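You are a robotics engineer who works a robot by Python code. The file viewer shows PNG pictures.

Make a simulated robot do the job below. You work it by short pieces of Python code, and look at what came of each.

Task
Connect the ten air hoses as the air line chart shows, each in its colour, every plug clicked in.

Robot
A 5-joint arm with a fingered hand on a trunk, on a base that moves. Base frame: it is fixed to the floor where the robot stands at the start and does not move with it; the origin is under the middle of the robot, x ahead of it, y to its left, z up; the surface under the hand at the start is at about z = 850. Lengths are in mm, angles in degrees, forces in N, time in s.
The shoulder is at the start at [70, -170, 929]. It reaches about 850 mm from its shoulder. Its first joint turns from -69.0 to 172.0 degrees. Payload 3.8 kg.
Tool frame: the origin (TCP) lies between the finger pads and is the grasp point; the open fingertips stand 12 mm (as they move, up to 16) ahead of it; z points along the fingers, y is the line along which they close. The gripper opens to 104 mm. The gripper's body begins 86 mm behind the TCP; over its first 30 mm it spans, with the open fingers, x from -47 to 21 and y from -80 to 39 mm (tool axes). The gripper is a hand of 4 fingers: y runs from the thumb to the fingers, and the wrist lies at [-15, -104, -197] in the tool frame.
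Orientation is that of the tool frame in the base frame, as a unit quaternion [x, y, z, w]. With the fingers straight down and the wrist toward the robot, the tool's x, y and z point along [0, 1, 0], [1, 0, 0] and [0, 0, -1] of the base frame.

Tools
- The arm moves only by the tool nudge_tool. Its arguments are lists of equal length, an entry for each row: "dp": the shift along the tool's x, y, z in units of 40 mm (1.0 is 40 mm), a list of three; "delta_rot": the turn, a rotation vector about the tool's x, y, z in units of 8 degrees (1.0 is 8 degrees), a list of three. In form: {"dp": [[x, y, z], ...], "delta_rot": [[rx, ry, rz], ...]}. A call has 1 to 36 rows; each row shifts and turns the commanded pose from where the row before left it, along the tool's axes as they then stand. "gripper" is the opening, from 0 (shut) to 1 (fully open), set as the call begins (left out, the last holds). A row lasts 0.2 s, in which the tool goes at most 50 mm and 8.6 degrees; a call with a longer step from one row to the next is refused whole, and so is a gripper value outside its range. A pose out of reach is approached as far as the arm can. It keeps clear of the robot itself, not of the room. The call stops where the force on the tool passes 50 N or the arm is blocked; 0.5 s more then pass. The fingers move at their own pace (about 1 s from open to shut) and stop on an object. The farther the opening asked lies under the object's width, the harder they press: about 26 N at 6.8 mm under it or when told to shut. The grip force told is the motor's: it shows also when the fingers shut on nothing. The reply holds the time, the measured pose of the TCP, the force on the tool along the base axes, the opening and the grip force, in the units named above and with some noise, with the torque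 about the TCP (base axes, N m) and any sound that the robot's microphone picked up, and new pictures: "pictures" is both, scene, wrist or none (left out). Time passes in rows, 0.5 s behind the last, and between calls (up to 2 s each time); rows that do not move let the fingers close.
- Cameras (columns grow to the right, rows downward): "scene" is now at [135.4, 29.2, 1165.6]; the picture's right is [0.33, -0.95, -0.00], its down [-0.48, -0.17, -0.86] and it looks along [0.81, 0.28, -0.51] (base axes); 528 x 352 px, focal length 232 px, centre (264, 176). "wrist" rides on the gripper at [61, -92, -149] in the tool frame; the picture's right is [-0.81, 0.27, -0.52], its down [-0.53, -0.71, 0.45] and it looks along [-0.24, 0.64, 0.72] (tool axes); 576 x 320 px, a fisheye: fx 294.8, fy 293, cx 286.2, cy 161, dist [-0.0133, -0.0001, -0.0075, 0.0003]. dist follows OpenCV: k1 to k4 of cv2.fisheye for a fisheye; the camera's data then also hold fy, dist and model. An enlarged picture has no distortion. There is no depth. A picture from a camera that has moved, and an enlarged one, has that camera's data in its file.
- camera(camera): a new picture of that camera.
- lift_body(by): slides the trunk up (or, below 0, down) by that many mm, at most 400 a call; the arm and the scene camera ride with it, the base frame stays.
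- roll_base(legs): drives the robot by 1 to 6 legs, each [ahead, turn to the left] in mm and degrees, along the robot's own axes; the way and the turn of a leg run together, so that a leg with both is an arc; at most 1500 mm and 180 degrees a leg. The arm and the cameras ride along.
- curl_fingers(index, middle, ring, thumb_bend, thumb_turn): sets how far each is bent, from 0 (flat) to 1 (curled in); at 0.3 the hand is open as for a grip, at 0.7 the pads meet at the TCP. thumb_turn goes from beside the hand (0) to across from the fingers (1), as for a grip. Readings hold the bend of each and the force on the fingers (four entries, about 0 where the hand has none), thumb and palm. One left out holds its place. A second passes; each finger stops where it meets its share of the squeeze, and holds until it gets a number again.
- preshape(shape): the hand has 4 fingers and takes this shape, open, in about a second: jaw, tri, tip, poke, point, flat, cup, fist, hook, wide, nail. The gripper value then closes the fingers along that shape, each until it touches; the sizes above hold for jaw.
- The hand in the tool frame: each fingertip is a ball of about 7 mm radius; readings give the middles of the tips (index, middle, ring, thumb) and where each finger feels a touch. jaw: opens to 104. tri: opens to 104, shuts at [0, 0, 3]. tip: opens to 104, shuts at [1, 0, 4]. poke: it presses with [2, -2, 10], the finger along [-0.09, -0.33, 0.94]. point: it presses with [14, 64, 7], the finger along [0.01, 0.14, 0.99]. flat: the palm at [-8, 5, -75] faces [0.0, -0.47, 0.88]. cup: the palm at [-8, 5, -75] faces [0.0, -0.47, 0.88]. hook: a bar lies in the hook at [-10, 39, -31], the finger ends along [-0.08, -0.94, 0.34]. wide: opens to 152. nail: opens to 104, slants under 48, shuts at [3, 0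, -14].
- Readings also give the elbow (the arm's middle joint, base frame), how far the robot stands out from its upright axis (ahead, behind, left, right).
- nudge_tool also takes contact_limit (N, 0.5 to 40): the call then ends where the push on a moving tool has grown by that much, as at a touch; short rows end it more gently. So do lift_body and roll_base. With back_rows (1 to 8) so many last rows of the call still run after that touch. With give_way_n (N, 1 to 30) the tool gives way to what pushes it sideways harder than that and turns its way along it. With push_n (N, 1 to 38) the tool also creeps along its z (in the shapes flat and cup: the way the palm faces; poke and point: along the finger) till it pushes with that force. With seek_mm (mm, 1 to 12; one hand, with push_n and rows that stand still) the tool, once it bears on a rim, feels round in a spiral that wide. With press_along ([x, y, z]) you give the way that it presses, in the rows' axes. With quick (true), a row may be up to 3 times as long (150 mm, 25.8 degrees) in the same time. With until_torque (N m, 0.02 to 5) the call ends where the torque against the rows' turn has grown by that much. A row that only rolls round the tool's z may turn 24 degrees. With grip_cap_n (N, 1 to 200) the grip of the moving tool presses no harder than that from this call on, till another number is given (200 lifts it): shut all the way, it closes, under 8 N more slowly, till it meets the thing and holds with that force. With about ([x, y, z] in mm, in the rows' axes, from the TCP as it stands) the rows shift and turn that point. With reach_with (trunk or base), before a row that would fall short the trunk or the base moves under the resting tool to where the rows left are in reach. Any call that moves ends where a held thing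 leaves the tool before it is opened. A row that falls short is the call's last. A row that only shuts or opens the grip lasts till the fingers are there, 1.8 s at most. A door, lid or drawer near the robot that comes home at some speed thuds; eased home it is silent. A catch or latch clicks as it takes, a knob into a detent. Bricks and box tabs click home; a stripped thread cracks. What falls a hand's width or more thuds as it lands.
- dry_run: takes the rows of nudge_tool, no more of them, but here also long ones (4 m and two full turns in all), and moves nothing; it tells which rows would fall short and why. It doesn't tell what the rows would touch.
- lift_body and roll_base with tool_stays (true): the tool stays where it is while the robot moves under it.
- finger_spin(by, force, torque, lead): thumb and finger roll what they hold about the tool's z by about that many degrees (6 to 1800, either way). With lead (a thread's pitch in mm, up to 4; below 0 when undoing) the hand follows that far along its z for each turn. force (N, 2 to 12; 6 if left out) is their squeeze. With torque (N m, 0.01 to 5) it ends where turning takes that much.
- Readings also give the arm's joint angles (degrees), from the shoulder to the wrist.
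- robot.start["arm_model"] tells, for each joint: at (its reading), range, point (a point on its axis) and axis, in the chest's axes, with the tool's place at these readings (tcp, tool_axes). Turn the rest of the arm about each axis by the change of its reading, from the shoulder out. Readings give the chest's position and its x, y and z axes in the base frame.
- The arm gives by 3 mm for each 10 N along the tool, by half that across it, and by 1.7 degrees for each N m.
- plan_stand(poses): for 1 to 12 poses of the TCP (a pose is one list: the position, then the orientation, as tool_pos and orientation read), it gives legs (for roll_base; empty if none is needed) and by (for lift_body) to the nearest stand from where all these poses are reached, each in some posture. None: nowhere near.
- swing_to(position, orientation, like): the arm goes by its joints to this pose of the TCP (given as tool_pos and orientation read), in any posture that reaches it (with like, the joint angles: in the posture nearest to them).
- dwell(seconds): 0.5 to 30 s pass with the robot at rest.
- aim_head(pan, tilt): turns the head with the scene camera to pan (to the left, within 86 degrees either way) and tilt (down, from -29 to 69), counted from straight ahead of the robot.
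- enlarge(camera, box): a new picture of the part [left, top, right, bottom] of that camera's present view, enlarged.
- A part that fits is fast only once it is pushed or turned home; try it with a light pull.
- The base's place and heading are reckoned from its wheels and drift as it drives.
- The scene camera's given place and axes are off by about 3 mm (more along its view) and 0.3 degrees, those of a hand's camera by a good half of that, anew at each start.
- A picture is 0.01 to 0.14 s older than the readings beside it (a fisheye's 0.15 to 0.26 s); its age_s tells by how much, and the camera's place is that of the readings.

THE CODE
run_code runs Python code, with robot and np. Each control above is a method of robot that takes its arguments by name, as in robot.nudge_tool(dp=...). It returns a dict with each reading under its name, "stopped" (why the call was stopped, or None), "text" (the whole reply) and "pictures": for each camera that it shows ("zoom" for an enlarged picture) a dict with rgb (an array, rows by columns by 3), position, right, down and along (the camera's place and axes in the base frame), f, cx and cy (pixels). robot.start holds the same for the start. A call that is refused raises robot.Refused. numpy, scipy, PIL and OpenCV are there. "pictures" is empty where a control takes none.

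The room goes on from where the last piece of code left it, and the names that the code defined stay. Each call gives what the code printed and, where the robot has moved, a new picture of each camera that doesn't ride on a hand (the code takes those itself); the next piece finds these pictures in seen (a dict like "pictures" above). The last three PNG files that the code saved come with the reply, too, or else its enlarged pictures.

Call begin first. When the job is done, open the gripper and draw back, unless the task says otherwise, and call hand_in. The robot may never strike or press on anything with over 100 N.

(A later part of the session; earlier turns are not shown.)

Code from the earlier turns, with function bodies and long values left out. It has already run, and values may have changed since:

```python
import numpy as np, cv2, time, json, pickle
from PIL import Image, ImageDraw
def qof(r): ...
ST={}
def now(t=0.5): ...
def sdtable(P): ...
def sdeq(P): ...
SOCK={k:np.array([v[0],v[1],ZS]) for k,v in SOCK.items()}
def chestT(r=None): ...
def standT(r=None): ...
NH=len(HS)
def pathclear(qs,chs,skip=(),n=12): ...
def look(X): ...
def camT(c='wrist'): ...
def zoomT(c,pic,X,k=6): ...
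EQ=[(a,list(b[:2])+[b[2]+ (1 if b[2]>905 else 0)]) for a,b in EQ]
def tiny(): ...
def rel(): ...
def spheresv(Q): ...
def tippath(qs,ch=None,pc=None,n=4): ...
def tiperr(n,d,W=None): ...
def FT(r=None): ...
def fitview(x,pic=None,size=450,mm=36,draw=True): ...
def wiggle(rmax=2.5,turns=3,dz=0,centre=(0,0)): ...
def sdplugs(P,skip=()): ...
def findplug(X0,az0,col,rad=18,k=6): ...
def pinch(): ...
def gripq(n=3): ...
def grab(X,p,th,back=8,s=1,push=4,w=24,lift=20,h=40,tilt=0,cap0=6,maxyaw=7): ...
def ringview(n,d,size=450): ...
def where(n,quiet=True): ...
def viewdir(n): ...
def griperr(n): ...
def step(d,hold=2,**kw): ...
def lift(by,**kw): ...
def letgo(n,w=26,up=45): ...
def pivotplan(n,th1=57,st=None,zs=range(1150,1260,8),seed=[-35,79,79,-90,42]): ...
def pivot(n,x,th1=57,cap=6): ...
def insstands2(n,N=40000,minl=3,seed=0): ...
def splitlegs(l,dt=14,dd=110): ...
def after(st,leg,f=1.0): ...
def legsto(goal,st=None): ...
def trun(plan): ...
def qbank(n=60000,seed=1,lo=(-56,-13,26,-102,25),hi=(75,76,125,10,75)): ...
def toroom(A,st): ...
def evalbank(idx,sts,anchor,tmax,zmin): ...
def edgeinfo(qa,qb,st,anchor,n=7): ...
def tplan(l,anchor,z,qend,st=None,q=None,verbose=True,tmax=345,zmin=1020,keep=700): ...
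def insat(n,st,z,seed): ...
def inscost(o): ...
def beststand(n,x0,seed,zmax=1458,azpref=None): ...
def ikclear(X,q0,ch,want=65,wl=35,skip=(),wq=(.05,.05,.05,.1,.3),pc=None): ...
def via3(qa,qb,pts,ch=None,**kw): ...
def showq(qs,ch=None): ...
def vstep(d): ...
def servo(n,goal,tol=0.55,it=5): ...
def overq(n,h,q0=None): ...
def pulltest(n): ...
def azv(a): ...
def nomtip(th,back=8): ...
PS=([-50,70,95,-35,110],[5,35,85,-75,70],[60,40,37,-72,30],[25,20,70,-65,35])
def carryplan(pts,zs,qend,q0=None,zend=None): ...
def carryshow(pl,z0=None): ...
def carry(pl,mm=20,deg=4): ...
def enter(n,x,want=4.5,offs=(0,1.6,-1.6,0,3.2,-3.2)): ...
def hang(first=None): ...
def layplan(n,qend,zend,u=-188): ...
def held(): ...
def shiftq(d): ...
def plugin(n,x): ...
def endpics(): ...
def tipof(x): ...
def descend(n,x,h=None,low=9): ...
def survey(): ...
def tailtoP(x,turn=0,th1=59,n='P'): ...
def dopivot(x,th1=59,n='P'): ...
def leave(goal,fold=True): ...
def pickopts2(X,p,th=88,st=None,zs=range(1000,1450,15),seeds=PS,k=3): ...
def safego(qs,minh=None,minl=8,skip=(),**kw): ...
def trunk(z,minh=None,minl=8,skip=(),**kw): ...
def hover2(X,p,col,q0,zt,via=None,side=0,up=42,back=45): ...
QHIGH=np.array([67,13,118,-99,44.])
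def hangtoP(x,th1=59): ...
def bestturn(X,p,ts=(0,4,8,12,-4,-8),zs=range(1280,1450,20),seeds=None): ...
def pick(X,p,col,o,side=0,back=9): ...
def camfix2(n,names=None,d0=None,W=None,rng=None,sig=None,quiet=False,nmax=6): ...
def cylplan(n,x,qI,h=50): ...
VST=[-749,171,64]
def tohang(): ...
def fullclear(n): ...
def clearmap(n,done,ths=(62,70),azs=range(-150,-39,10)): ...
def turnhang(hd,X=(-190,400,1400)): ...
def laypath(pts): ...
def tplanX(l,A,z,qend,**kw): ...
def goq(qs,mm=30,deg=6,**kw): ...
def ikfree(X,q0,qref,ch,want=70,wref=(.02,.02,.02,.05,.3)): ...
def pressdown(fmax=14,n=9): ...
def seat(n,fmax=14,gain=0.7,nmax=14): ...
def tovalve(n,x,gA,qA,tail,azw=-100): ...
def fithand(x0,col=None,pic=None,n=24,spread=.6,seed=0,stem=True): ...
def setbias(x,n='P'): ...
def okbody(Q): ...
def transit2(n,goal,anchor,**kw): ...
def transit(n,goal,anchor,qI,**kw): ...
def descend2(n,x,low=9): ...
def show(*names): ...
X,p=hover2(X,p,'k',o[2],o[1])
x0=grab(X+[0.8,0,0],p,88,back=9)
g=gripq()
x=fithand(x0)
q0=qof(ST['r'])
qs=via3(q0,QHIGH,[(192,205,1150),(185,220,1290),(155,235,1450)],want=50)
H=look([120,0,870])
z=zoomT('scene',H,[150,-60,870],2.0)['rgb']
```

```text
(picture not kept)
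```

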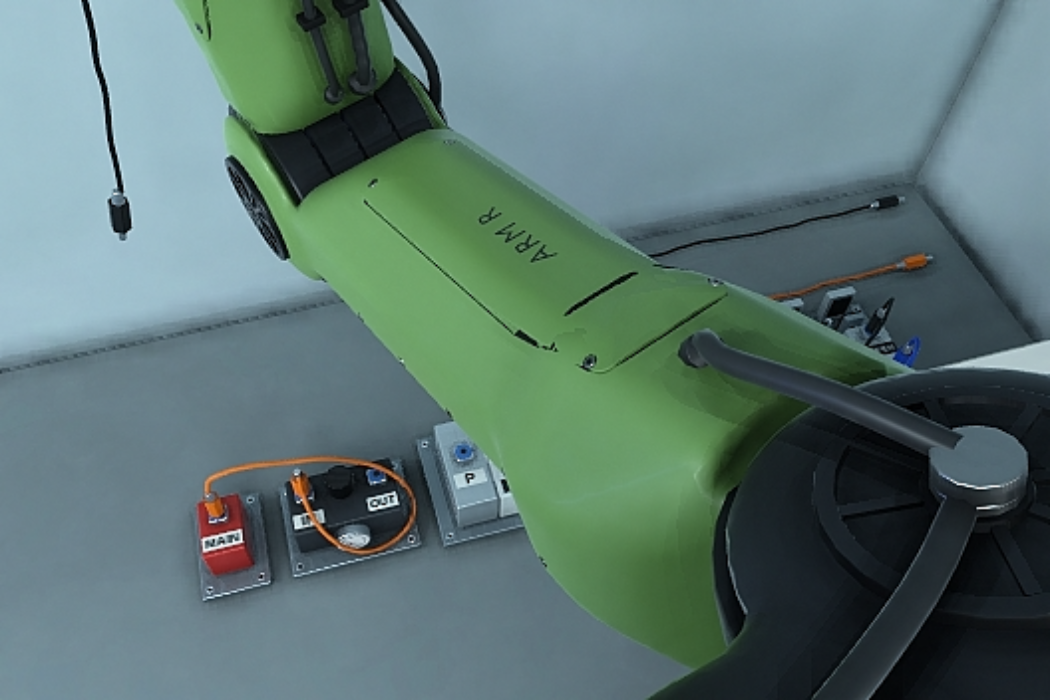

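```python
tiny()
leave(VST,fold=False); tohang(); x=hangtoP(x,54); print(gripq(),standT())
H=look([-60,150,880]); z=zoomT('scene',H,[-60,120,900],2.0)['rgb']
Image.fromarray(cv2.resize(z,(1050,700))).save('a.png')
```

```text
legs [[0.0, -41.0], [-107.0, 0.0]] stand [-641.4  154.9  -12.  1480. ] 
legs [[0.0, 1.0], [-108.0, 0.0], [0.0, 74.0]] stand [-750.9  171.2   65.9 1479.9] 
[-751.   170.    64.1 1479.9]
inhand th=-88.6 yaw=-2.3 roll=-22 tip=[ 37.5  -3.4 -14.5] (+-0.0) score=0.44 axis-mid=[-0.  -0.6  0.1] grip at -9.2
pivot plan cost 1.22 z 1206 [-42.  84.  87. -91.  47.] [  14.   66.   55. -104.   34.] low [15. 25. 30. 25. 18. 19. 24. 15. 11.] hard 107
(1.1, 12.7, 26.3) [-749.9   169.87   64.15 1302.2 ]
at 3505 s; hardest press of base, trunk or arm so far: 42 N; pictures: scene, t.png, a.png
```

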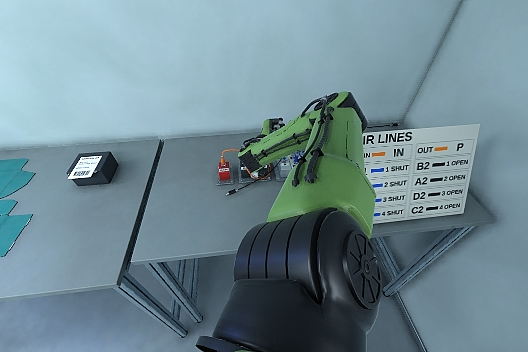

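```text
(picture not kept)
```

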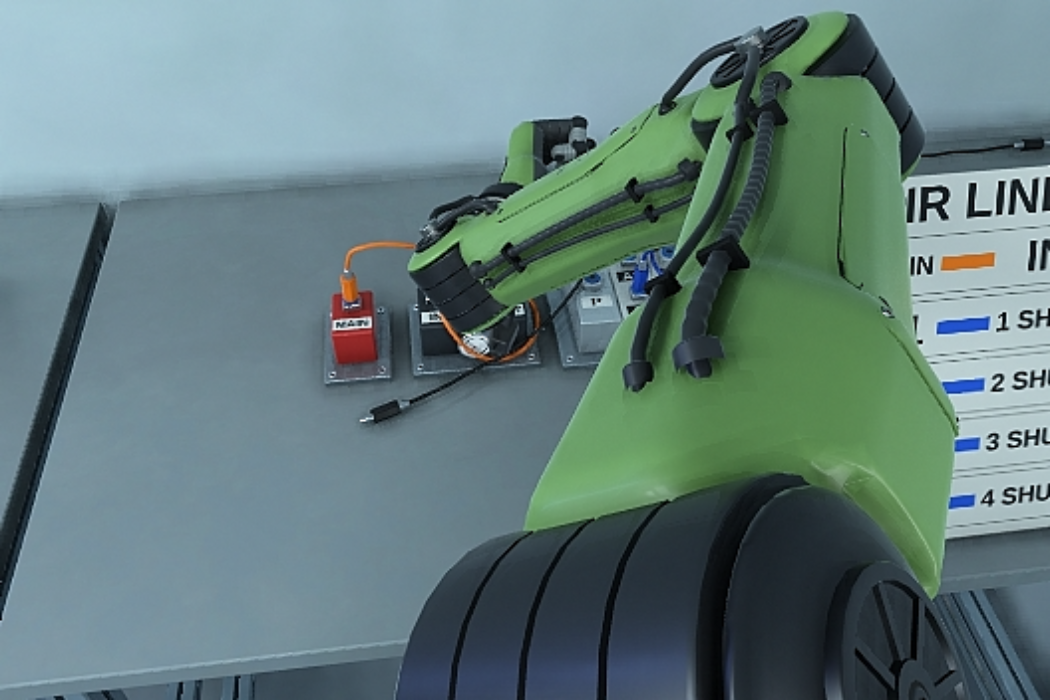

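```python
tiny()
x=dopivot(x,54); lift(50); now(1); x=fithand(x,n=16); print(gripq())
H=look([-60,150,880]); z=zoomT('scene',H,[-60,120,900],2.0)['rgb']
Image.fromarray(np.hstack([cv2.resize(z,(675,450)),fitview(x)])).save('a.png')
nomtip(72); gA,qA=beststand('B2',[-638,247,62,1320],np.array([2,54,37,-106,47.]),zmax=1380,azpref=-104); ST['tip']=tipof(x)
```

```text
inhand th=-88.3 yaw=-2.2 roll=-23 tip=[ 37.9  -3.4 -14.6] (+-0.0) score=0.43 axis-mid=[-0.  -0.6  0.2] grip at -9.5
fix [-0.1 -0.8 -0.4] P:0.54/0.1 A2:0.66/0.4 B2:0.45/0.6
inhand th=-88.0 yaw=-2.2 roll=-23 tip=[ 37.9  -3.5 -14.5] (+-0.0) score=0.43 axis-mid=[-0.  -0.6  0.2] grip at -9.5
fix [ 3.4  0.2 -1.7] P:0.71/0.0 OUT:0.82/0.1
over P [ 1.5 -0.4  9.3] lean [-0.1 -0.2]
enter 0 [4.  0.1 3.4] 0.9:-0.1 2.8:1.1 4.8:2.5 at along -0.8 side -0.5
inhand th=-88.7 yaw=-3.9 roll=-23 tip=[ 37.5  -4.3 -14.8] (+-0.0) score=0.41 axis-mid=[-0.  -0.5  0.2] grip at -9.2
pivot F [[-0.7, -0.3, 1.8], [0.2, -0.7, 1.8], [-0.2, -0.7, 1.1]] out 0.0 []
inhand th=-59.9 yaw=-3.6 roll=-23 tip=[32.5 -4.   1.7] (+-0.0) score=0.43 axis-mid=[ 0.7 -0.9 -1.3] grip at -8.2
(4.0, 12.8, 25.9)
inhand th=-61.1 yaw=-3.6 roll=-29 tip=[32.8 -4.4  0.8] (+-0.2) score=0.43 axis-mid=[ 0.7 -1.3 -1.5] grip at -8.1
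(4.4, 12.7, 26.5)
B2 stand [-564.  190.   66. 1380.] cost 0.87 [  -1.   50.   35. -104.   51.] e 0.0 hard 142 low 16 arm 48 base 54 az -97
at 3542 s; hardest press of base, trunk or arm so far: 42 N; pictures: scene, t.png, a.png
```

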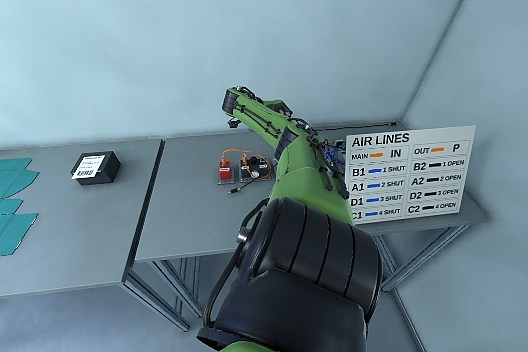

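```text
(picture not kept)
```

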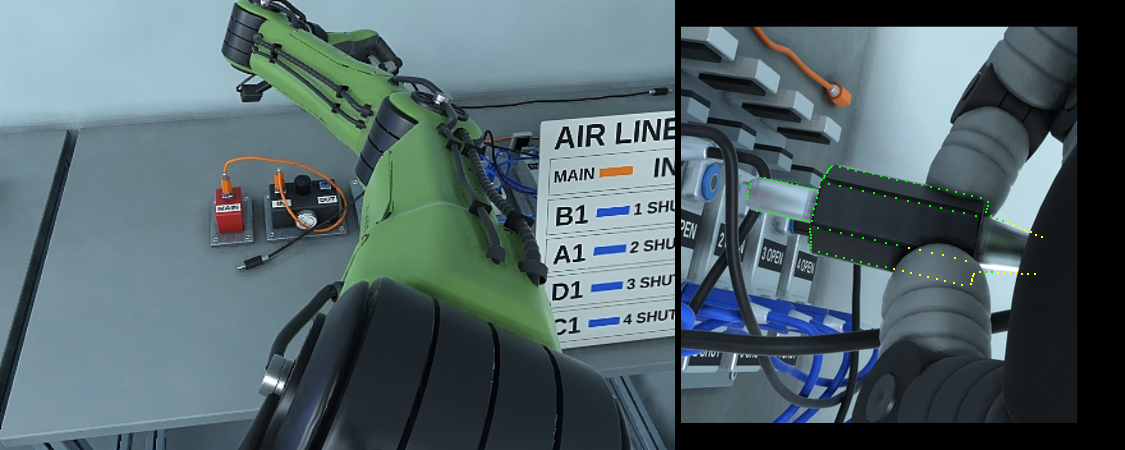

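```python
tiny()
nomtip(70); opts=[]
for s0 in ([-638,247,62,1300],[-600,220,64,1340]):
    opts.append(beststand('B2',s0,np.array([2,54,37,-106,47.]),zmax=1345,azpref=-104))
ST['tip']=tipof(x)
hang(); print(gripq(),pinch().round())
```

```text
B2 stand [-594.  220.   64. 1345.] cost 0.75 [   1.   54.   36. -102.   47.] e 0.0 hard 145 low 16 arm 48 base 54 az -97
B2 stand [-594.  220.   64. 1345.] cost 0.75 [   1.   55.   35. -101.   47.] e 0.0 hard 145 low 16 arm 49 base 54 az -97
(1.7, 12.3, 26.1) [-149.  440. 1391.]
at 3557 s; hardest press of base, trunk or arm so far: 42 N; pictures: scene, t.png
```

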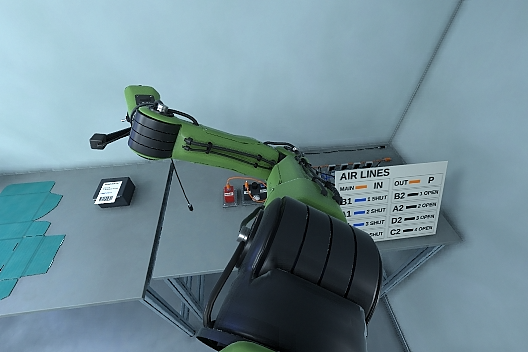

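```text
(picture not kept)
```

```python
tiny()
gA,qA=opts[0]; l=legsto(gA); print(l); turnhang(standT()[2]+l[0])
qs=laypath([(-185,335,1330),(-185,330,1250),(-210,270,1205),(-240,170,1160),(-225,40,1130),(-275,15,1150)]); showq(qs); print(np.round(pathclear([qof(ST['r'])]+qs,chestT())))
```

```text
[np.float64(-46.9846544304757), np.float64(164.1687159213125), np.float64(46.378401917029606)]
turned [-751.1  169.7   15.4 1478.3] [-126.  231. 1400.]
[  36.   -4.  117. -104.   54.] [-142.  227. 1326.] x [0.33 0.69 0.65] z [ 0.2   0.62 -0.76] hard 316 low 324
[  32.   -4.  109. -104.   54.] [-144.  229. 1245.] x [0.45 0.73 0.52] z [ 0.03  0.57 -0.82] hard 296 low 314
[  23.   -4.  116. -104.   54.] [-188.  215. 1201.] x [0.48 0.72 0.5 ] z [ 0.    0.57 -0.82] hard 269 low 298
[  10.   -0.  126. -102.   55.] [-240.  170. 1160.] x [0.5  0.73 0.46] z [ 0.02  0.52 -0.85] hard 236 low 297
[  5.  19. 124. -99.  55.] [-225.   40. 1130.] x [0.52 0.82 0.22] z [ 0.06  0.21 -0.97] hard 129 low 263
[   0.   23.  132. -104.   53.] [-264.   15. 1140.] x [0.49 0.87 0.11] z [ 0.03  0.11 -0.99] hard 138 low 282
[129. 263. 307.]
at 3577 s; hardest press of base, trunk or arm so far: 42 N; pictures: scene, t.png
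```

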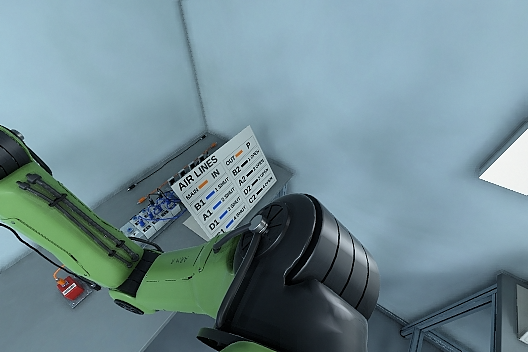

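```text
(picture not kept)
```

```python
tiny()
import time; t0=time.time()
for Xc in [(-230,80),(-200,120),(-170,160),(-130,210),(-200,200)]:
    row=[]
    for az in (90,110,130,150):
        L=[]
        for h in (52,60,68,76):
            o=pickopts2(np.array([*Xc,856.]),azv(az),st=np.r_[VST[:2],h,0],zs=range(1280,1450,40),seeds=PS[:2],k=0)
            if o: L.append((round(o[0][0],2),h))
        row.append((az,min(L) if L else None))
    print(Xc,row,round(time.time()-t0))
```

```text
(-230, 80) [(90, (np.float64(2.02), 52)), (110, (np.float64(0.08), 52)), (130, (np.float64(0.63), 52)), (150, (np.float64(1.51), 52))] 11
(-200, 120) [(90, (np.float64(0.04), 52)), (110, (np.float64(1.24), 52)), (130, (np.float64(1.97), 60)), (150, (np.float64(0.86), 68))] 25
(-170, 160) [(90, (np.float64(0.0), 52)), (110, (np.float64(0.04), 60)), (130, (np.float64(0.07), 68)), (150, (np.float64(0.05), 76))] 38
(-130, 210) [(90, (np.float64(0.08), 52)), (110, (np.float64(0.3), 68)), (130, (np.float64(0.15), 76)), (150, (np.float64(0.04), 76))] 51
(-200, 200) [(90, (np.float64(0.14), 68)), (110, (np.float64(0.34), 60)), (130, (np.float64(0.13), 68)), (150, (np.float64(0.43), 76))] 62
at 3577 s; hardest press of base, trunk or arm so far: 42 N; pictures: t.png
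```

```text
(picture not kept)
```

```python
tiny()
qs=laypath([(-205,195,1330),(-205,195,1250),(-220,160,1205),(-240,100,1160),(-225,30,1130),(-270,10,1150)]); showq(qs); print(np.round(pathclear([qof(ST['r'])]+qs,chestT())))
safego(qs[:1],mm=18,deg=4); now(3); safego(qs[1:],mm=14,deg=4); held(); print(gripq())
H=look([-160,170,860]); z=zoomT('scene',H,[-160,170,860],2.0)['rgb']
Image.fromarray(cv2.resize(z,(900,600))).save('a.png')
```

```text
[  27.   -3.  132. -104.   52.] [-190.  201. 1325.] x [0.26 0.69 0.68] z [ 0.28  0.62 -0.74] hard 321 low 308
[ 18.  -3. 130. -99.  55.] [-205.  195. 1250.] x [0.37 0.68 0.64] z [ 0.21  0.61 -0.77] hard 280 low 308
[ 11.   2. 131. -97.  55.] [-220.  160. 1205.] x [0.41 0.72 0.56] z [ 0.19  0.53 -0.83] hard 241 low 314
[  4.  11. 131. -96.  55.] [-240.  100. 1160.] x [0.44 0.8  0.4 ] z [ 0.15  0.38 -0.91] hard 192 low 302
[  2.  21. 126. -94.  55.] [-225.   30. 1130.] x [0.48 0.85 0.22] z [ 0.12  0.19 -0.97] hard 122 low 264
[   1.   24.  132. -104.   53.] [-261.   10. 1142.] x [0.49 0.86 0.11] z [ 0.04  0.1  -0.99] hard 135 low 285
[122. 264. 306.]
(0.5, 11.7, 25.8)
at 3591 s; hardest press of base, trunk or arm so far: 42 N; pictures: scene, t.png, a.png
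```

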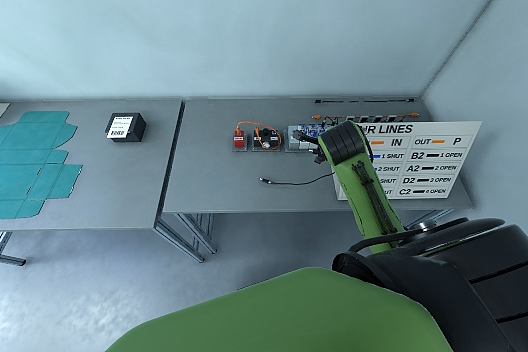

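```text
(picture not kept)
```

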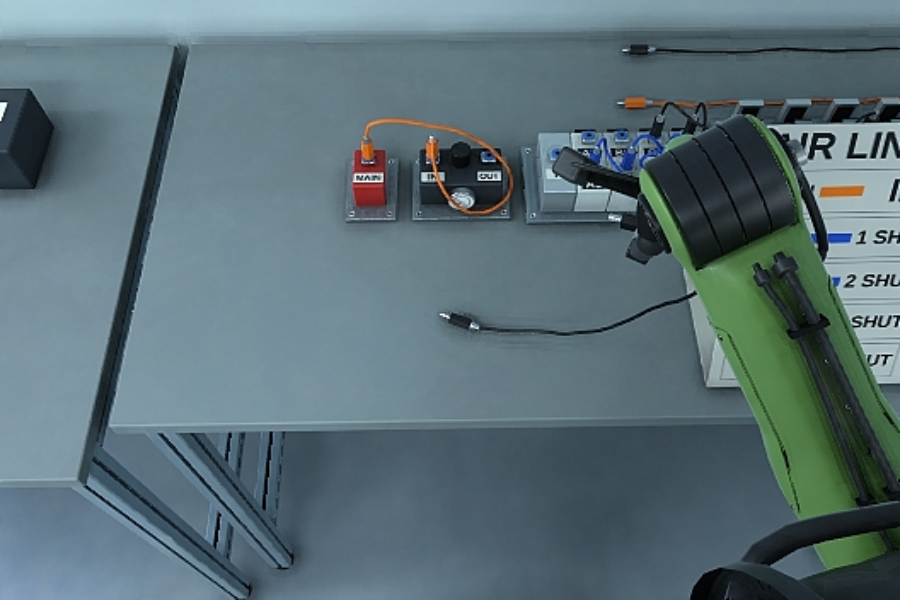

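```python
tiny()
Xt,pt,sc=findplug([-200,160,856],65,'k',rad=40)
x=tovalve('B2',x,gA,qA,(Xt[0],Xt[1])); print(gripq())
```

```text
head sees [-186.9  158.2] az 65 score 151
cost 2.9 bad [] hard 91 low 111 tether 325 last [150.  95. 282.] base 54 end [-594.  220.   64. 1478.]
stand [-592.3  221.9   64.4 1477.6] (0.6, 13.0, 26.0)
loc: too few ['4O']
loc n=9/9 score=0.89 rot=0.09 shift=[1.62 3.17] res=1.0 MAIN IN OUT P A1 A2 B1 C1 D1
[-589.8  223.7   64.5 1478.5] [ -53.  189. 1046.]
inhand th=-73.5 yaw=-2.2 roll=-28 tip=[36.6 -3.9 -6.7] (+-1.4) score=0.39 axis-mid=[ 0.3 -0.7 -1.1] grip at -8.6
cost 1.07 z 1340 [  -1.   55.   34. -102.   45.] e 0.0 hard 142 low 16 arm 43 base 49 az -97
[ -52.   59.  128. -100.   35.] 1478 [-110.  128. 1060.] x [-0.6  0.2 -0.7] [180.  95. 268.]
[ -46.   55.  112. -106.   39.] 1490 [ -70.   64. 1059.] x [-0.4  0.2 -0.9] [165. 122. 236.]
[ -43.   58.   95. -106.   42.] 1465 [  -9.    4. 1054.] x [-0.3  0.1 -1. ] [133. 109. 176.]
[  -1.   55.   34. -102.   45.] 1445 [  50.  -44. 1038.] x [ 0.2  0.2 -1. ] [139.  73. 115.]
inhand th=-76.8 yaw=-3.4 roll=30 tip=[37.3 -5.1 -9.8] (+-0.3) score=0.37 axis-mid=[ 0.6 -1.3 -2.7] grip at -8.9
fix [ 0.  -1.5 -0.6] B2:0.63/0.0 A2:0.61/0.2 1O:0.60/0.7 2O:0.51/0.7
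(array([ 0.32, -0.36, 91.73]), array([ 0.03,  0.05, -1.  ]))
(0.2, 11.3, 26.0)
at 3630 s; hardest press of base, trunk or arm so far: 42 N; pictures: scene, t.png, a.png
```

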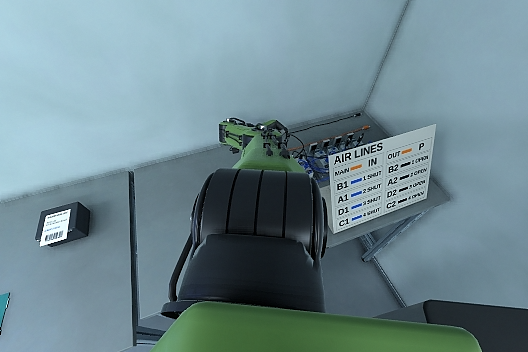

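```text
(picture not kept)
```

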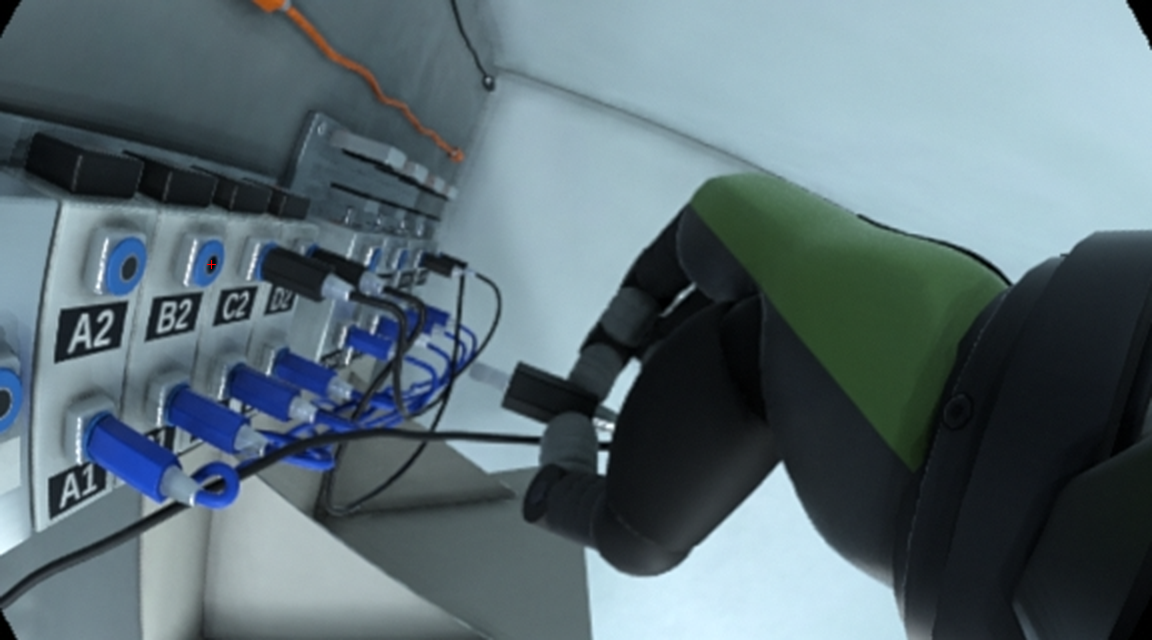

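```python
tiny()
x=descend('B2',x); setbias(x,'B2'); fullclear('B2'); print(gripq(),FT().round(1),standT())
W=robot.camera(camera='wrist')['pictures']['wrist']['rgb']
Image.fromarray(np.hstack([cv2.resize(W,(810,450)),fitview(x)])).save('a.png')
```

```text
inhand th=-78.9 yaw=-5.3 roll=30 tip=[ 37.3  -6.  -10.7] (+-0.0) score=0.40 axis-mid=[ 0.4 -1.1 -2.4] grip at -8.9
fix [ 0.9 -0.9  0.6] P:0.48/0.0
over B2 [ 0.5  0.8 10.2] lean [-0.6 -2. ] [ -13.   55.   50. -105.   47.] z 1360 hard 130 low 14
at depth: hard 126 [20 24 27 40 41 49 13 15 23 26 32 32 35 40 51 64 73 68 46 35 40  6 32] arm 13
(0.5, 12.3, 26.4) [-0.4 -0.1 -0.2] [-590.07  222.04   64.55 1359.9 ]
at 3637 s; hardest press of base, trunk or arm so far: 42 N; pictures: scene, t.png, a.png
```

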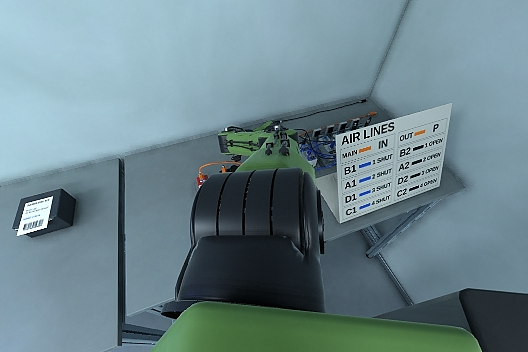

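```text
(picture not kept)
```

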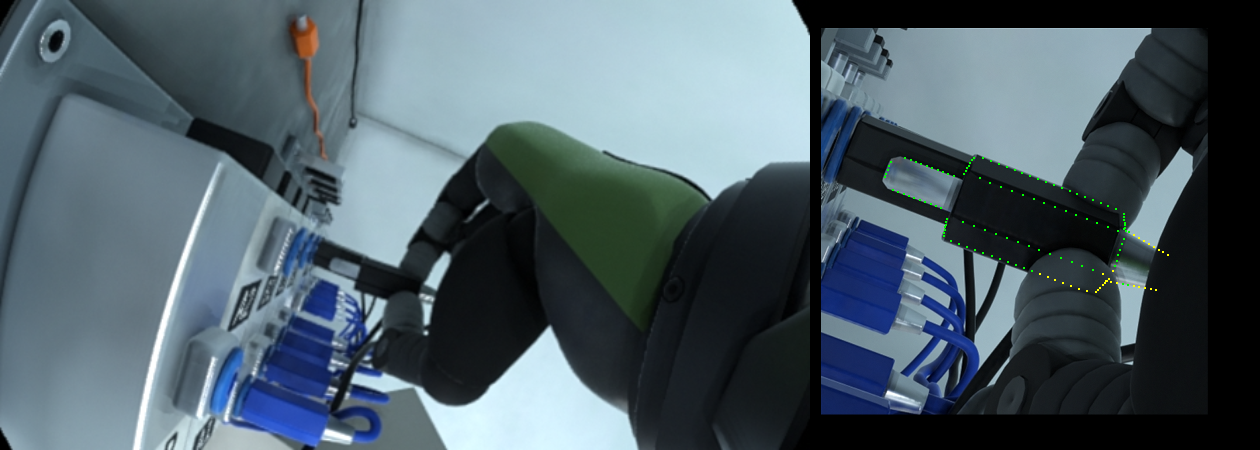

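```python
tiny()
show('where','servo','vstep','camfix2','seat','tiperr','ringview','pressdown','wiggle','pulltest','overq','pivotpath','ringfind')
for i in range(2): print(where('B2'))
Image.fromarray(ringview('B2',ST['d'],500)).save('a.png')
```

```text
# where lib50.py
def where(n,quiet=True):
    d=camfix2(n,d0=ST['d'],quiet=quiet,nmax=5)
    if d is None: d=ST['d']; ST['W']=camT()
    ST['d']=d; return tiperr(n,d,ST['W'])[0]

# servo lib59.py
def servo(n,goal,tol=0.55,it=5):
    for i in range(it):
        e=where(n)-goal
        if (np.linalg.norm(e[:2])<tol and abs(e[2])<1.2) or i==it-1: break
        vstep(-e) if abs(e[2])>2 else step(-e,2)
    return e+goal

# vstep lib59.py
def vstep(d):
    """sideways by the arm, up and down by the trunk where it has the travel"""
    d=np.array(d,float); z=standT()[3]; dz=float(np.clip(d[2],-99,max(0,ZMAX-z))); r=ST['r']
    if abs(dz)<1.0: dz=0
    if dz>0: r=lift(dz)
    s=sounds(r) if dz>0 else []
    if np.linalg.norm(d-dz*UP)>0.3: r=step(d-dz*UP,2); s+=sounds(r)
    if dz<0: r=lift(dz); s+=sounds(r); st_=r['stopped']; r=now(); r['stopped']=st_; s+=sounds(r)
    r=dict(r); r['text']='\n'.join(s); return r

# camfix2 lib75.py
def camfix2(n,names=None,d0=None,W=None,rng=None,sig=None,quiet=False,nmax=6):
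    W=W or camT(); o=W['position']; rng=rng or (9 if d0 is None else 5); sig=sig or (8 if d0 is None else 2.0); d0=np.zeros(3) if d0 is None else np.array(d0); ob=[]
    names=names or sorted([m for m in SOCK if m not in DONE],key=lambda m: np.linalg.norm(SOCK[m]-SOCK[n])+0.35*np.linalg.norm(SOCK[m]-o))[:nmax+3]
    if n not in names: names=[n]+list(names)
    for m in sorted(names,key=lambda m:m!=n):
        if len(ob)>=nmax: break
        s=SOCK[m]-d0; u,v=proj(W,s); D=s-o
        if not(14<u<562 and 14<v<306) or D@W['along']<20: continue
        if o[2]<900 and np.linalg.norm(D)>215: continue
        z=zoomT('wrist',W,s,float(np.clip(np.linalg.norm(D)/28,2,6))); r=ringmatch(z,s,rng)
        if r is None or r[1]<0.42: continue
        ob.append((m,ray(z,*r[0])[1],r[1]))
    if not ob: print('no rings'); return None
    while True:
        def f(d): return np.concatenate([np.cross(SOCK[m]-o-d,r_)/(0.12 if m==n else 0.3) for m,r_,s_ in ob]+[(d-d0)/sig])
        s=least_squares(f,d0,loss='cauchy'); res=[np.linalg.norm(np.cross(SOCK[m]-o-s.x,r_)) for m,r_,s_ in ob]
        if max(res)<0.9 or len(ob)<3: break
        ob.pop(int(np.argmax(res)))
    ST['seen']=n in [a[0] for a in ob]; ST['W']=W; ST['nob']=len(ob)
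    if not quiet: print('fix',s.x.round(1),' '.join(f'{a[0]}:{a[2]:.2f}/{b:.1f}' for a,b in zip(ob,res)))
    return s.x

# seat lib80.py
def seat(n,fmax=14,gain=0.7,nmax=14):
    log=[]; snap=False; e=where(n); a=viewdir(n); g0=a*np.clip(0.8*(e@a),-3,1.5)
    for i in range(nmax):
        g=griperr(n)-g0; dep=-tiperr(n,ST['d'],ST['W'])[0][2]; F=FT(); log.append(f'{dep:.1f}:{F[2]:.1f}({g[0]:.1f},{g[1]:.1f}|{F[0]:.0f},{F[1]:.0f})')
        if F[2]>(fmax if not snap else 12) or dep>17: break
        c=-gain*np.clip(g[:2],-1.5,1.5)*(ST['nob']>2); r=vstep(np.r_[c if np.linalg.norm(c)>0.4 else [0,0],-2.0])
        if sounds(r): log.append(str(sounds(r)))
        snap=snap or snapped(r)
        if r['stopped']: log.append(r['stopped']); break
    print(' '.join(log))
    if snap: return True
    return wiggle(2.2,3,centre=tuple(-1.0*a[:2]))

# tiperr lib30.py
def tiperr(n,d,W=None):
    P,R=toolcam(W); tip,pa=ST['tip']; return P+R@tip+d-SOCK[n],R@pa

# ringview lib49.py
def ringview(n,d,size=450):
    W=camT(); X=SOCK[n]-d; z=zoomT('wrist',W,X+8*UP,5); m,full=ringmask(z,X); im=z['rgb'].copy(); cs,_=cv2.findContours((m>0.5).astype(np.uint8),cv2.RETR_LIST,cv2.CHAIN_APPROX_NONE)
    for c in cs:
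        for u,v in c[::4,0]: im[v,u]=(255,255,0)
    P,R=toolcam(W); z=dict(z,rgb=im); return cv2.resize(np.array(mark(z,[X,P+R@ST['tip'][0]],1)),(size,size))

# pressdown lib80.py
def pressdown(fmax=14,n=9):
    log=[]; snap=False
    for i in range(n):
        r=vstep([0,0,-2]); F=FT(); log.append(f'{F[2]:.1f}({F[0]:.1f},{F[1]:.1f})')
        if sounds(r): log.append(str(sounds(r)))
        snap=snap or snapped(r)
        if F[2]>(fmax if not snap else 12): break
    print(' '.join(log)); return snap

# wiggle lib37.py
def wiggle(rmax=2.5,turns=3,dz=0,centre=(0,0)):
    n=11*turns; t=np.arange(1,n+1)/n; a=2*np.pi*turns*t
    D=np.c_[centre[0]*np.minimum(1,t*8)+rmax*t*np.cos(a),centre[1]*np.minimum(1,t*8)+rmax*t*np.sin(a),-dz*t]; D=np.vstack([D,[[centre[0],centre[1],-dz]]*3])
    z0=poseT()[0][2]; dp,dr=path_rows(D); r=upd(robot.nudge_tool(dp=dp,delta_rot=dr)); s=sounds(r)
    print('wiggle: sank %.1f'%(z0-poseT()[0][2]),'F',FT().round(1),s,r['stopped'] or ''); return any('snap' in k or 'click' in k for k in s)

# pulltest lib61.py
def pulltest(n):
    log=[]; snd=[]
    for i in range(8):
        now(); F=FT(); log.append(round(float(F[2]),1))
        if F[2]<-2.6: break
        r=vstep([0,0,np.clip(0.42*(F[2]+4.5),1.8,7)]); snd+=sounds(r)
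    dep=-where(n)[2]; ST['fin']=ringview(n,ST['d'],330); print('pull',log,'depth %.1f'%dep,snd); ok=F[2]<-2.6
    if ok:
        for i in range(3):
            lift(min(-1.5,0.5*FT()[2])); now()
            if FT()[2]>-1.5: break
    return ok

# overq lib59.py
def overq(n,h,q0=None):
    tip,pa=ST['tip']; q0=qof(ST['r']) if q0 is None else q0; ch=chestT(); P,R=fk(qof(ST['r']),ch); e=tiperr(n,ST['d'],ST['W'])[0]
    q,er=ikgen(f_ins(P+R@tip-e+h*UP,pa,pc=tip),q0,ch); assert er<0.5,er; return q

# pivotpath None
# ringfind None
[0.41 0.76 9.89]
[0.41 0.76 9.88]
at 3637 s; hardest press of base, trunk or arm so far: 42 N; pictures: t.png, a.png
```

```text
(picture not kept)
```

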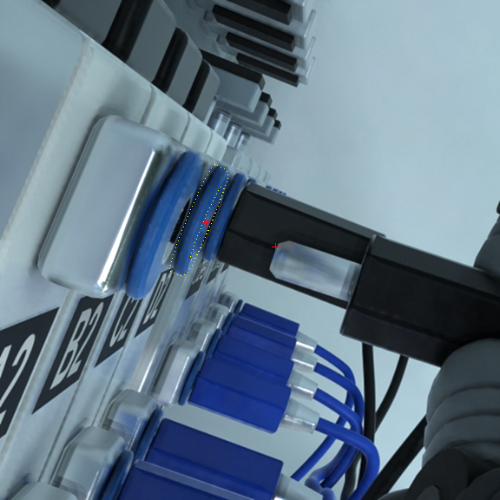

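```python
tiny()
q=qof(ST['r']); ch=chestT(); W=camT(); print('cam',W['position'].round(1), 'NH',NH)
P,R,C,r=spheresv(q[None]); Cw=toroom(C[0],standT())+ST['d']
for dz in (0,-15,-22):
    Cz=Cw+[0,0,dz]; a=sdeq(Cz)-r; b=sdplugs(Cz,['B2'])-r; c=sdtable(Cz)-r
    k=np.argsort(np.minimum(np.minimum(a,b),c))[:6]; print(dz,[(int(i),Cz[i].round().tolist(),float(r[i]),round(a[i]),round(b[i]),round(c[i])) for i in k])
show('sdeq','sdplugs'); print(EQ if 'EQ' in globals() else '')
print({k:SOCK[k].round() for k in ('MAIN','IN','OUT','P')})
```

```text
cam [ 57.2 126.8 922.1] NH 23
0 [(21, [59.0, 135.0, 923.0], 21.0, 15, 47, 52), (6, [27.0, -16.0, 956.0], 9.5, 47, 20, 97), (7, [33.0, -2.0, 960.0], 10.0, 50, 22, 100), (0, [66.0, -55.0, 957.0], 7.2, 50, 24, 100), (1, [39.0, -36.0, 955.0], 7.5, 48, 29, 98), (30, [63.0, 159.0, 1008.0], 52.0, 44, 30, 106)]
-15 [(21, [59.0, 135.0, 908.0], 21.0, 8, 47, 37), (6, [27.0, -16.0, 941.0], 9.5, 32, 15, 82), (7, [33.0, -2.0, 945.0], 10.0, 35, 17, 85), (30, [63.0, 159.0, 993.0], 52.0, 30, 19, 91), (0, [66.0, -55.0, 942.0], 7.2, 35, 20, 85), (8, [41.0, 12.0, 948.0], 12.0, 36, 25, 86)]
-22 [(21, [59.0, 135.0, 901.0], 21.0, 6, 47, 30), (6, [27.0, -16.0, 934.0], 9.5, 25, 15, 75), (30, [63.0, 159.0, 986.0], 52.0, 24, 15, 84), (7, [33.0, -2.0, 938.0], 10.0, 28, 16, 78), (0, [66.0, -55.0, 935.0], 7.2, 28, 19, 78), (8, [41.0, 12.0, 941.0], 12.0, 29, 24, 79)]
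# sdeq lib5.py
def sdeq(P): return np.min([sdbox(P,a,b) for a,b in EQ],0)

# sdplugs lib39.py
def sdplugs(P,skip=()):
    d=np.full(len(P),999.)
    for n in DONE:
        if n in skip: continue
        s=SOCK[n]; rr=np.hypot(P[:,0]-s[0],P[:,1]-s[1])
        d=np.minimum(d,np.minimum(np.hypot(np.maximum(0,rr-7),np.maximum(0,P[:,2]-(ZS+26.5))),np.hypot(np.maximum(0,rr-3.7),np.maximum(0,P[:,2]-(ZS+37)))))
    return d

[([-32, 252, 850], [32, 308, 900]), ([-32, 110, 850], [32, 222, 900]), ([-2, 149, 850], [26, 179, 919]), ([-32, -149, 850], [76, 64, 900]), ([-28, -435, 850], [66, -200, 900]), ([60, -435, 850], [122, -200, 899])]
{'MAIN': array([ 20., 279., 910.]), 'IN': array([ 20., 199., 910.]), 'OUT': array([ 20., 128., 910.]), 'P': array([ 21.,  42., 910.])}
at 3637 s; hardest press of base, trunk or arm so far: 42 N; pictures: t.png
```

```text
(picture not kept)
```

```python
tiny()
code='''
def where(n,quiet=True):
    d=None if ST.get('freeze') else camfix2(n,d0=ST['d'],quiet=quiet,nmax=5)
    if d is None: d=ST['d']; ST['W']=camT(); ST['nob']=0
    ST['d']=d; return tiperr(n,d,ST['W'])[0]
'''
open('lib84.py','w').write(code); exec(code)
ST['d']=np.array([0.6,-1.1,0.3]); ST['freeze']=True
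try:
    x=enter('B2',x)
finally:
    print(gripq(),FT().round(1)); 
    x=fithand(x,n=6,spread=0.3,stem=False)
    Image.fromarray(np.hstack([ringview('B2',ST['d'],450),fitview(x)])).save('a.png')
```

```text
enter 0 [0.1 2.6 2.3] -0.7:2.9 0.4:7.7 at along -2.8 side 0.7
inhand th=-72.8 yaw=-3.5 roll=30 tip=[36.1 -5.1 -7.9] (+-1.1) score=0.44 axis-mid=[ 0.8 -0.9 -2.7] grip at -8.3
enter 1.6 [-0.2 -1.3  1.4] -1.2:6.4 at along 1.0 side -0.2
inhand th=-73.2 yaw=-3.6 roll=29 tip=[36.2 -4.9 -8. ] (+-1.1) score=0.44 axis-mid=[ 0.7 -0.7 -2.5] grip at -8.0
enter -1.6 [1.6 1.4 2.9] -1.0:0.6 2.7:2.0 4.7:2.7 at along -1.7 side -1.4
(0.4, 13.0, 26.2) [ 0.1 -0.3  3. ]
inhand th=-73.9 yaw=-5.9 roll=-25 tip=[35.8 -6.5 -9.2] (+-0.0) score=0.34 axis-mid=[ 0.9 -1.2 -3.4] grip at -8.2
at 3659 s; hardest press of base, trunk or arm so far: 42 N; pictures: scene, t.png, a.png
```

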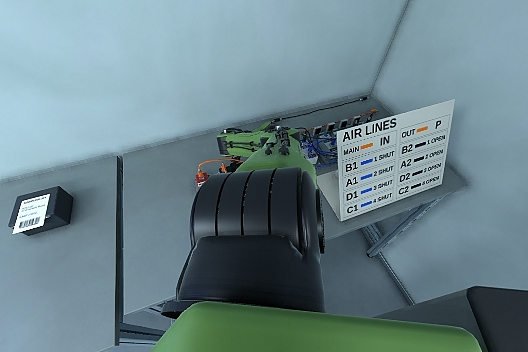

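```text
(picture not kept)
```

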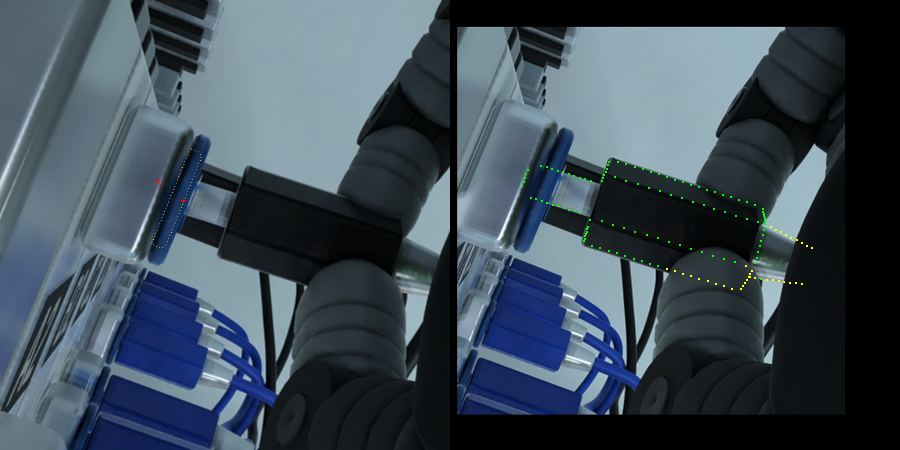

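```python
tiny()
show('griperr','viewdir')
x=fithand(x,n=12,spread=0.4,stem=False); ST['tip']=tipof(x); e=where('B2'); ax=tiperr('B2',ST['d'],ST['W'])[1]
print('tip',e.round(1),'lean',np.degrees(-ax[:2]).round(1),'grip',griperr('B2').round(1),'view',viewdir('B2').round(2),FT().round(1))
```

```text
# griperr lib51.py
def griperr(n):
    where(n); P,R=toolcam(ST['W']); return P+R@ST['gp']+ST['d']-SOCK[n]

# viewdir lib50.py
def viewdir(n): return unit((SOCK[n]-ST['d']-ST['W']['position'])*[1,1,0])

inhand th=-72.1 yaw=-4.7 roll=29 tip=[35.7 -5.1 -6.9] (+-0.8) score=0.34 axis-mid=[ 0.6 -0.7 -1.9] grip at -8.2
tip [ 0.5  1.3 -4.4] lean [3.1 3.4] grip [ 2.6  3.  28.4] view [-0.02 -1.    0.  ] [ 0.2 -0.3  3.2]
at 3660 s; hardest press of base, trunk or arm so far: 42 N; pictures: scene, t.png
```

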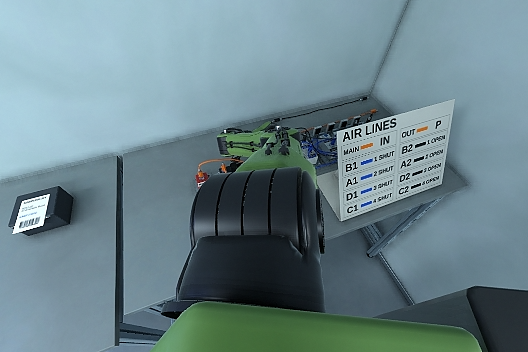

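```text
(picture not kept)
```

```python
tiny()
step(np.array([-1.8,-1.3,0.]),2); now(); print(FT().round(1))
ok=pressdown()
if not ok: ok=wiggle(2.2,3)
print('snap',ok,FT().round(1),where('B2').round(1),gripq())
x=fithand(x,n=8,spread=0.3,stem=False)
Image.fromarray(np.hstack([ringview('B2',ST['d'],450),fitview(x)])).save('a.png')
```

```text
[0.6 0.7 1.2]
6.3(0.5,0.4) 7.2(0.7,0.8) 10.3(1.2,0.5) 8.6(1.1,0.1) 10.0(-0.4,-0.2) ['heard: snap'] 14.2(0.4,-0.6)
snap True [ 0.4 -0.6 14.2] [ -1.4  -0.4 -10.9] (-0.2, 12.3, 26.2)
inhand th=-76.2 yaw=-4.5 roll=29 tip=[35.8 -4.6 -8.6] (+-0.3) score=0.32 axis-mid=[ 0.4 -0.4 -1.8] grip at -7.7
at 3671 s; hardest press of base, trunk or arm so far: 42 N; pictures: scene, t.png, a.png
```

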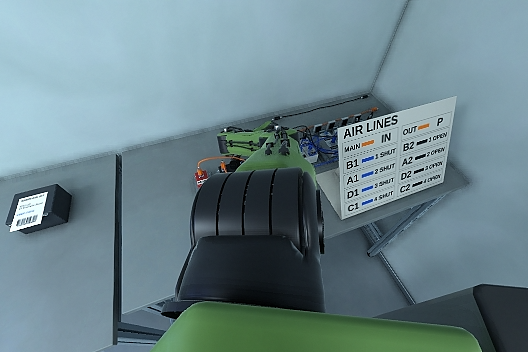

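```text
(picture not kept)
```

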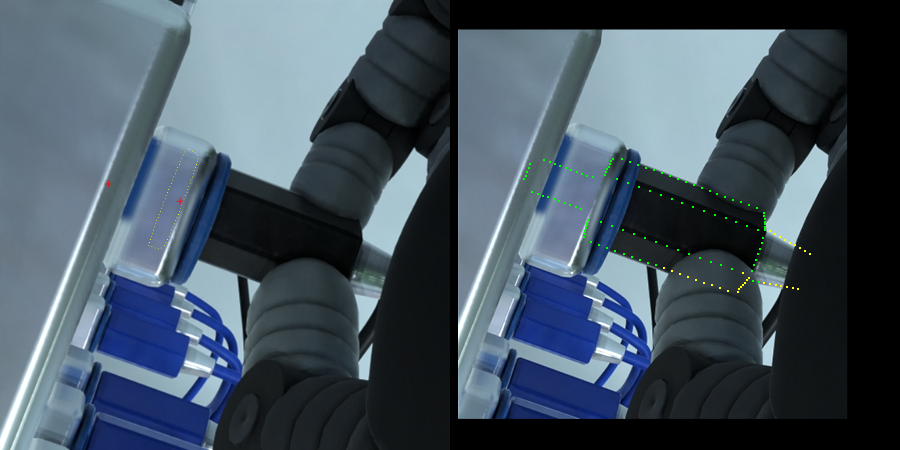

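```python
tiny()
ok=pulltest('B2'); print(ok)
if ok:
    letgo('B2',up=45); ST['freeze']=False
    W=robot.camera(camera='wrist')['pictures']['wrist']['rgb']
    Image.fromarray(cv2.resize(W,(1152,640))).save('a.png')
```

```text
pull [14.6, -0.4, -4.8] depth 10.0 []
True
let go [ 0.1  0.  -0.3]  []
at 3680 s; hardest press of base, trunk or arm so far: 42 N; pictures: scene, t.png, a.png
```

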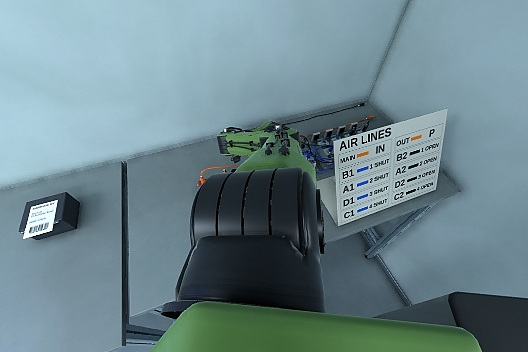

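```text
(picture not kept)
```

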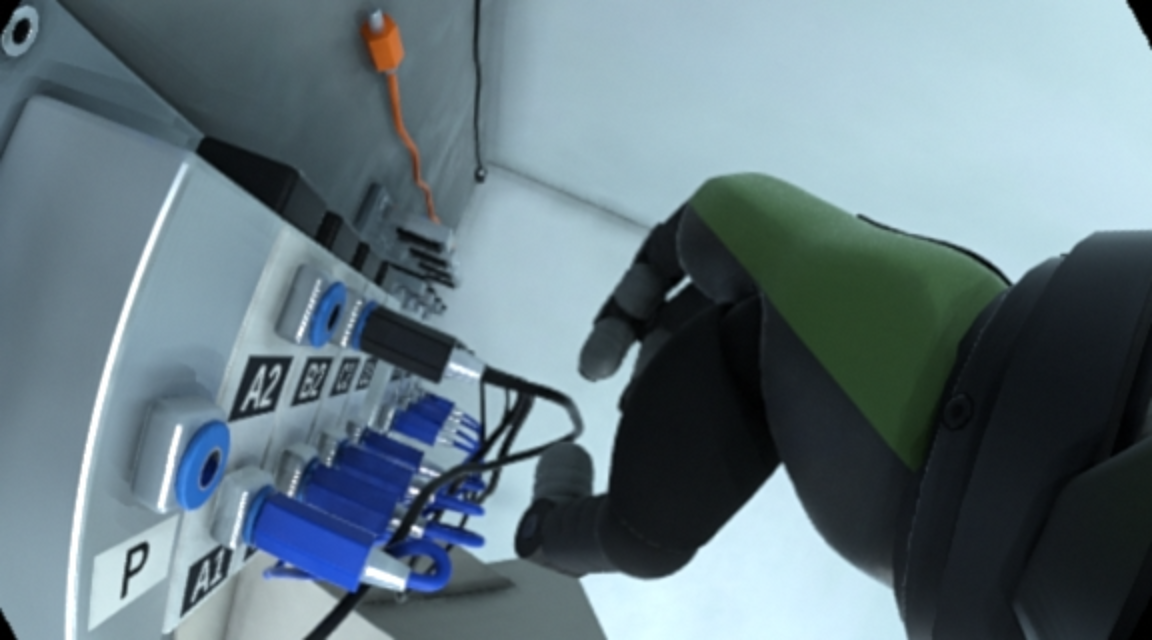

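```python
tiny()
r=lift(50,contact_limit=4); print(r['stopped'],FT().round(1)); W0=robot.camera(camera='wrist')['pictures']['wrist']['rgb']
if not r['stopped']: trunk(1474)
now(1); W=robot.camera(camera='wrist')['pictures']['wrist']['rgb']
Image.fromarray(np.hstack([cv2.resize(W0,(810,450)),cv2.resize(W,(810,450))])).save('a.png')
import time; t0=time.time()
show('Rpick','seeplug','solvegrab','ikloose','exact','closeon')
```

```text
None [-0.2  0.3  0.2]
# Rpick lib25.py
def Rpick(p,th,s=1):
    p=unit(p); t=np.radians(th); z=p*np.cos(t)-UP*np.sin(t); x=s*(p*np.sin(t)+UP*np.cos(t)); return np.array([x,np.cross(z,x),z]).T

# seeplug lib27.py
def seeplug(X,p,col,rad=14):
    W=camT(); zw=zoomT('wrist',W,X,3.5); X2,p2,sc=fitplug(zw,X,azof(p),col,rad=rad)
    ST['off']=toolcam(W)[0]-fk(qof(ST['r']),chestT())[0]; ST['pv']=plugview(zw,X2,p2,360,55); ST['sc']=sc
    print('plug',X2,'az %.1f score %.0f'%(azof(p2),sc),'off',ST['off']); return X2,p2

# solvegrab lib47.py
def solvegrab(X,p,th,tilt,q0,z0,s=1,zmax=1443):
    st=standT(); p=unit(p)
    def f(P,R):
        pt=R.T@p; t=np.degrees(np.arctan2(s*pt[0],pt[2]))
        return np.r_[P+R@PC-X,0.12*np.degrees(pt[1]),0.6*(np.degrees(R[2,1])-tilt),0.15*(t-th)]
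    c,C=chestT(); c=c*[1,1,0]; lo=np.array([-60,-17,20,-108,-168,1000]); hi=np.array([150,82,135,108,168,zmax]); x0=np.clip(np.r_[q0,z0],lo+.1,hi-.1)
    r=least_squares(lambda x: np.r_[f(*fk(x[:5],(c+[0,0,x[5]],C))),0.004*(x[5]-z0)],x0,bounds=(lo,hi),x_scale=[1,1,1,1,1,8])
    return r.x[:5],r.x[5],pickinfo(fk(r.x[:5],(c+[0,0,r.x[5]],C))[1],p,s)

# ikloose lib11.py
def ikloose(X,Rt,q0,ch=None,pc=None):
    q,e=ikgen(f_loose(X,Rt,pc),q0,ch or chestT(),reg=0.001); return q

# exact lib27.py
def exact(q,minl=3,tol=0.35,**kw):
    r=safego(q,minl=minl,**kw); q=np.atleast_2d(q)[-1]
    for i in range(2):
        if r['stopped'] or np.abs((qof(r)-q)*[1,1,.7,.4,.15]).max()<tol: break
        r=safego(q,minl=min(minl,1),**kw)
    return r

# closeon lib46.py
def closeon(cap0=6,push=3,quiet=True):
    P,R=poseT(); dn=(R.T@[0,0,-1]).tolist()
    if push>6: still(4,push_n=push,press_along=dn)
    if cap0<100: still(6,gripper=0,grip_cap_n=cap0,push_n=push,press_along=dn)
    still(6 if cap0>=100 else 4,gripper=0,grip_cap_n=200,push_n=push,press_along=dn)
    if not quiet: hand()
at 3686 s; hardest press of base, trunk or arm so far: 42 N; pictures: scene, t.png, a.png
```

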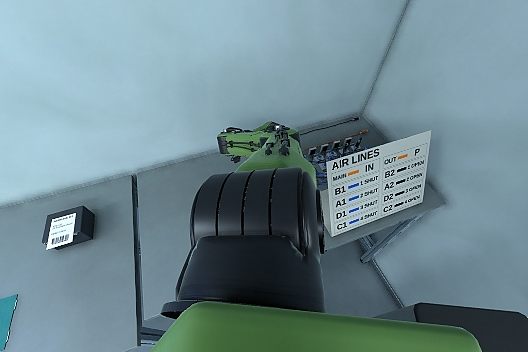

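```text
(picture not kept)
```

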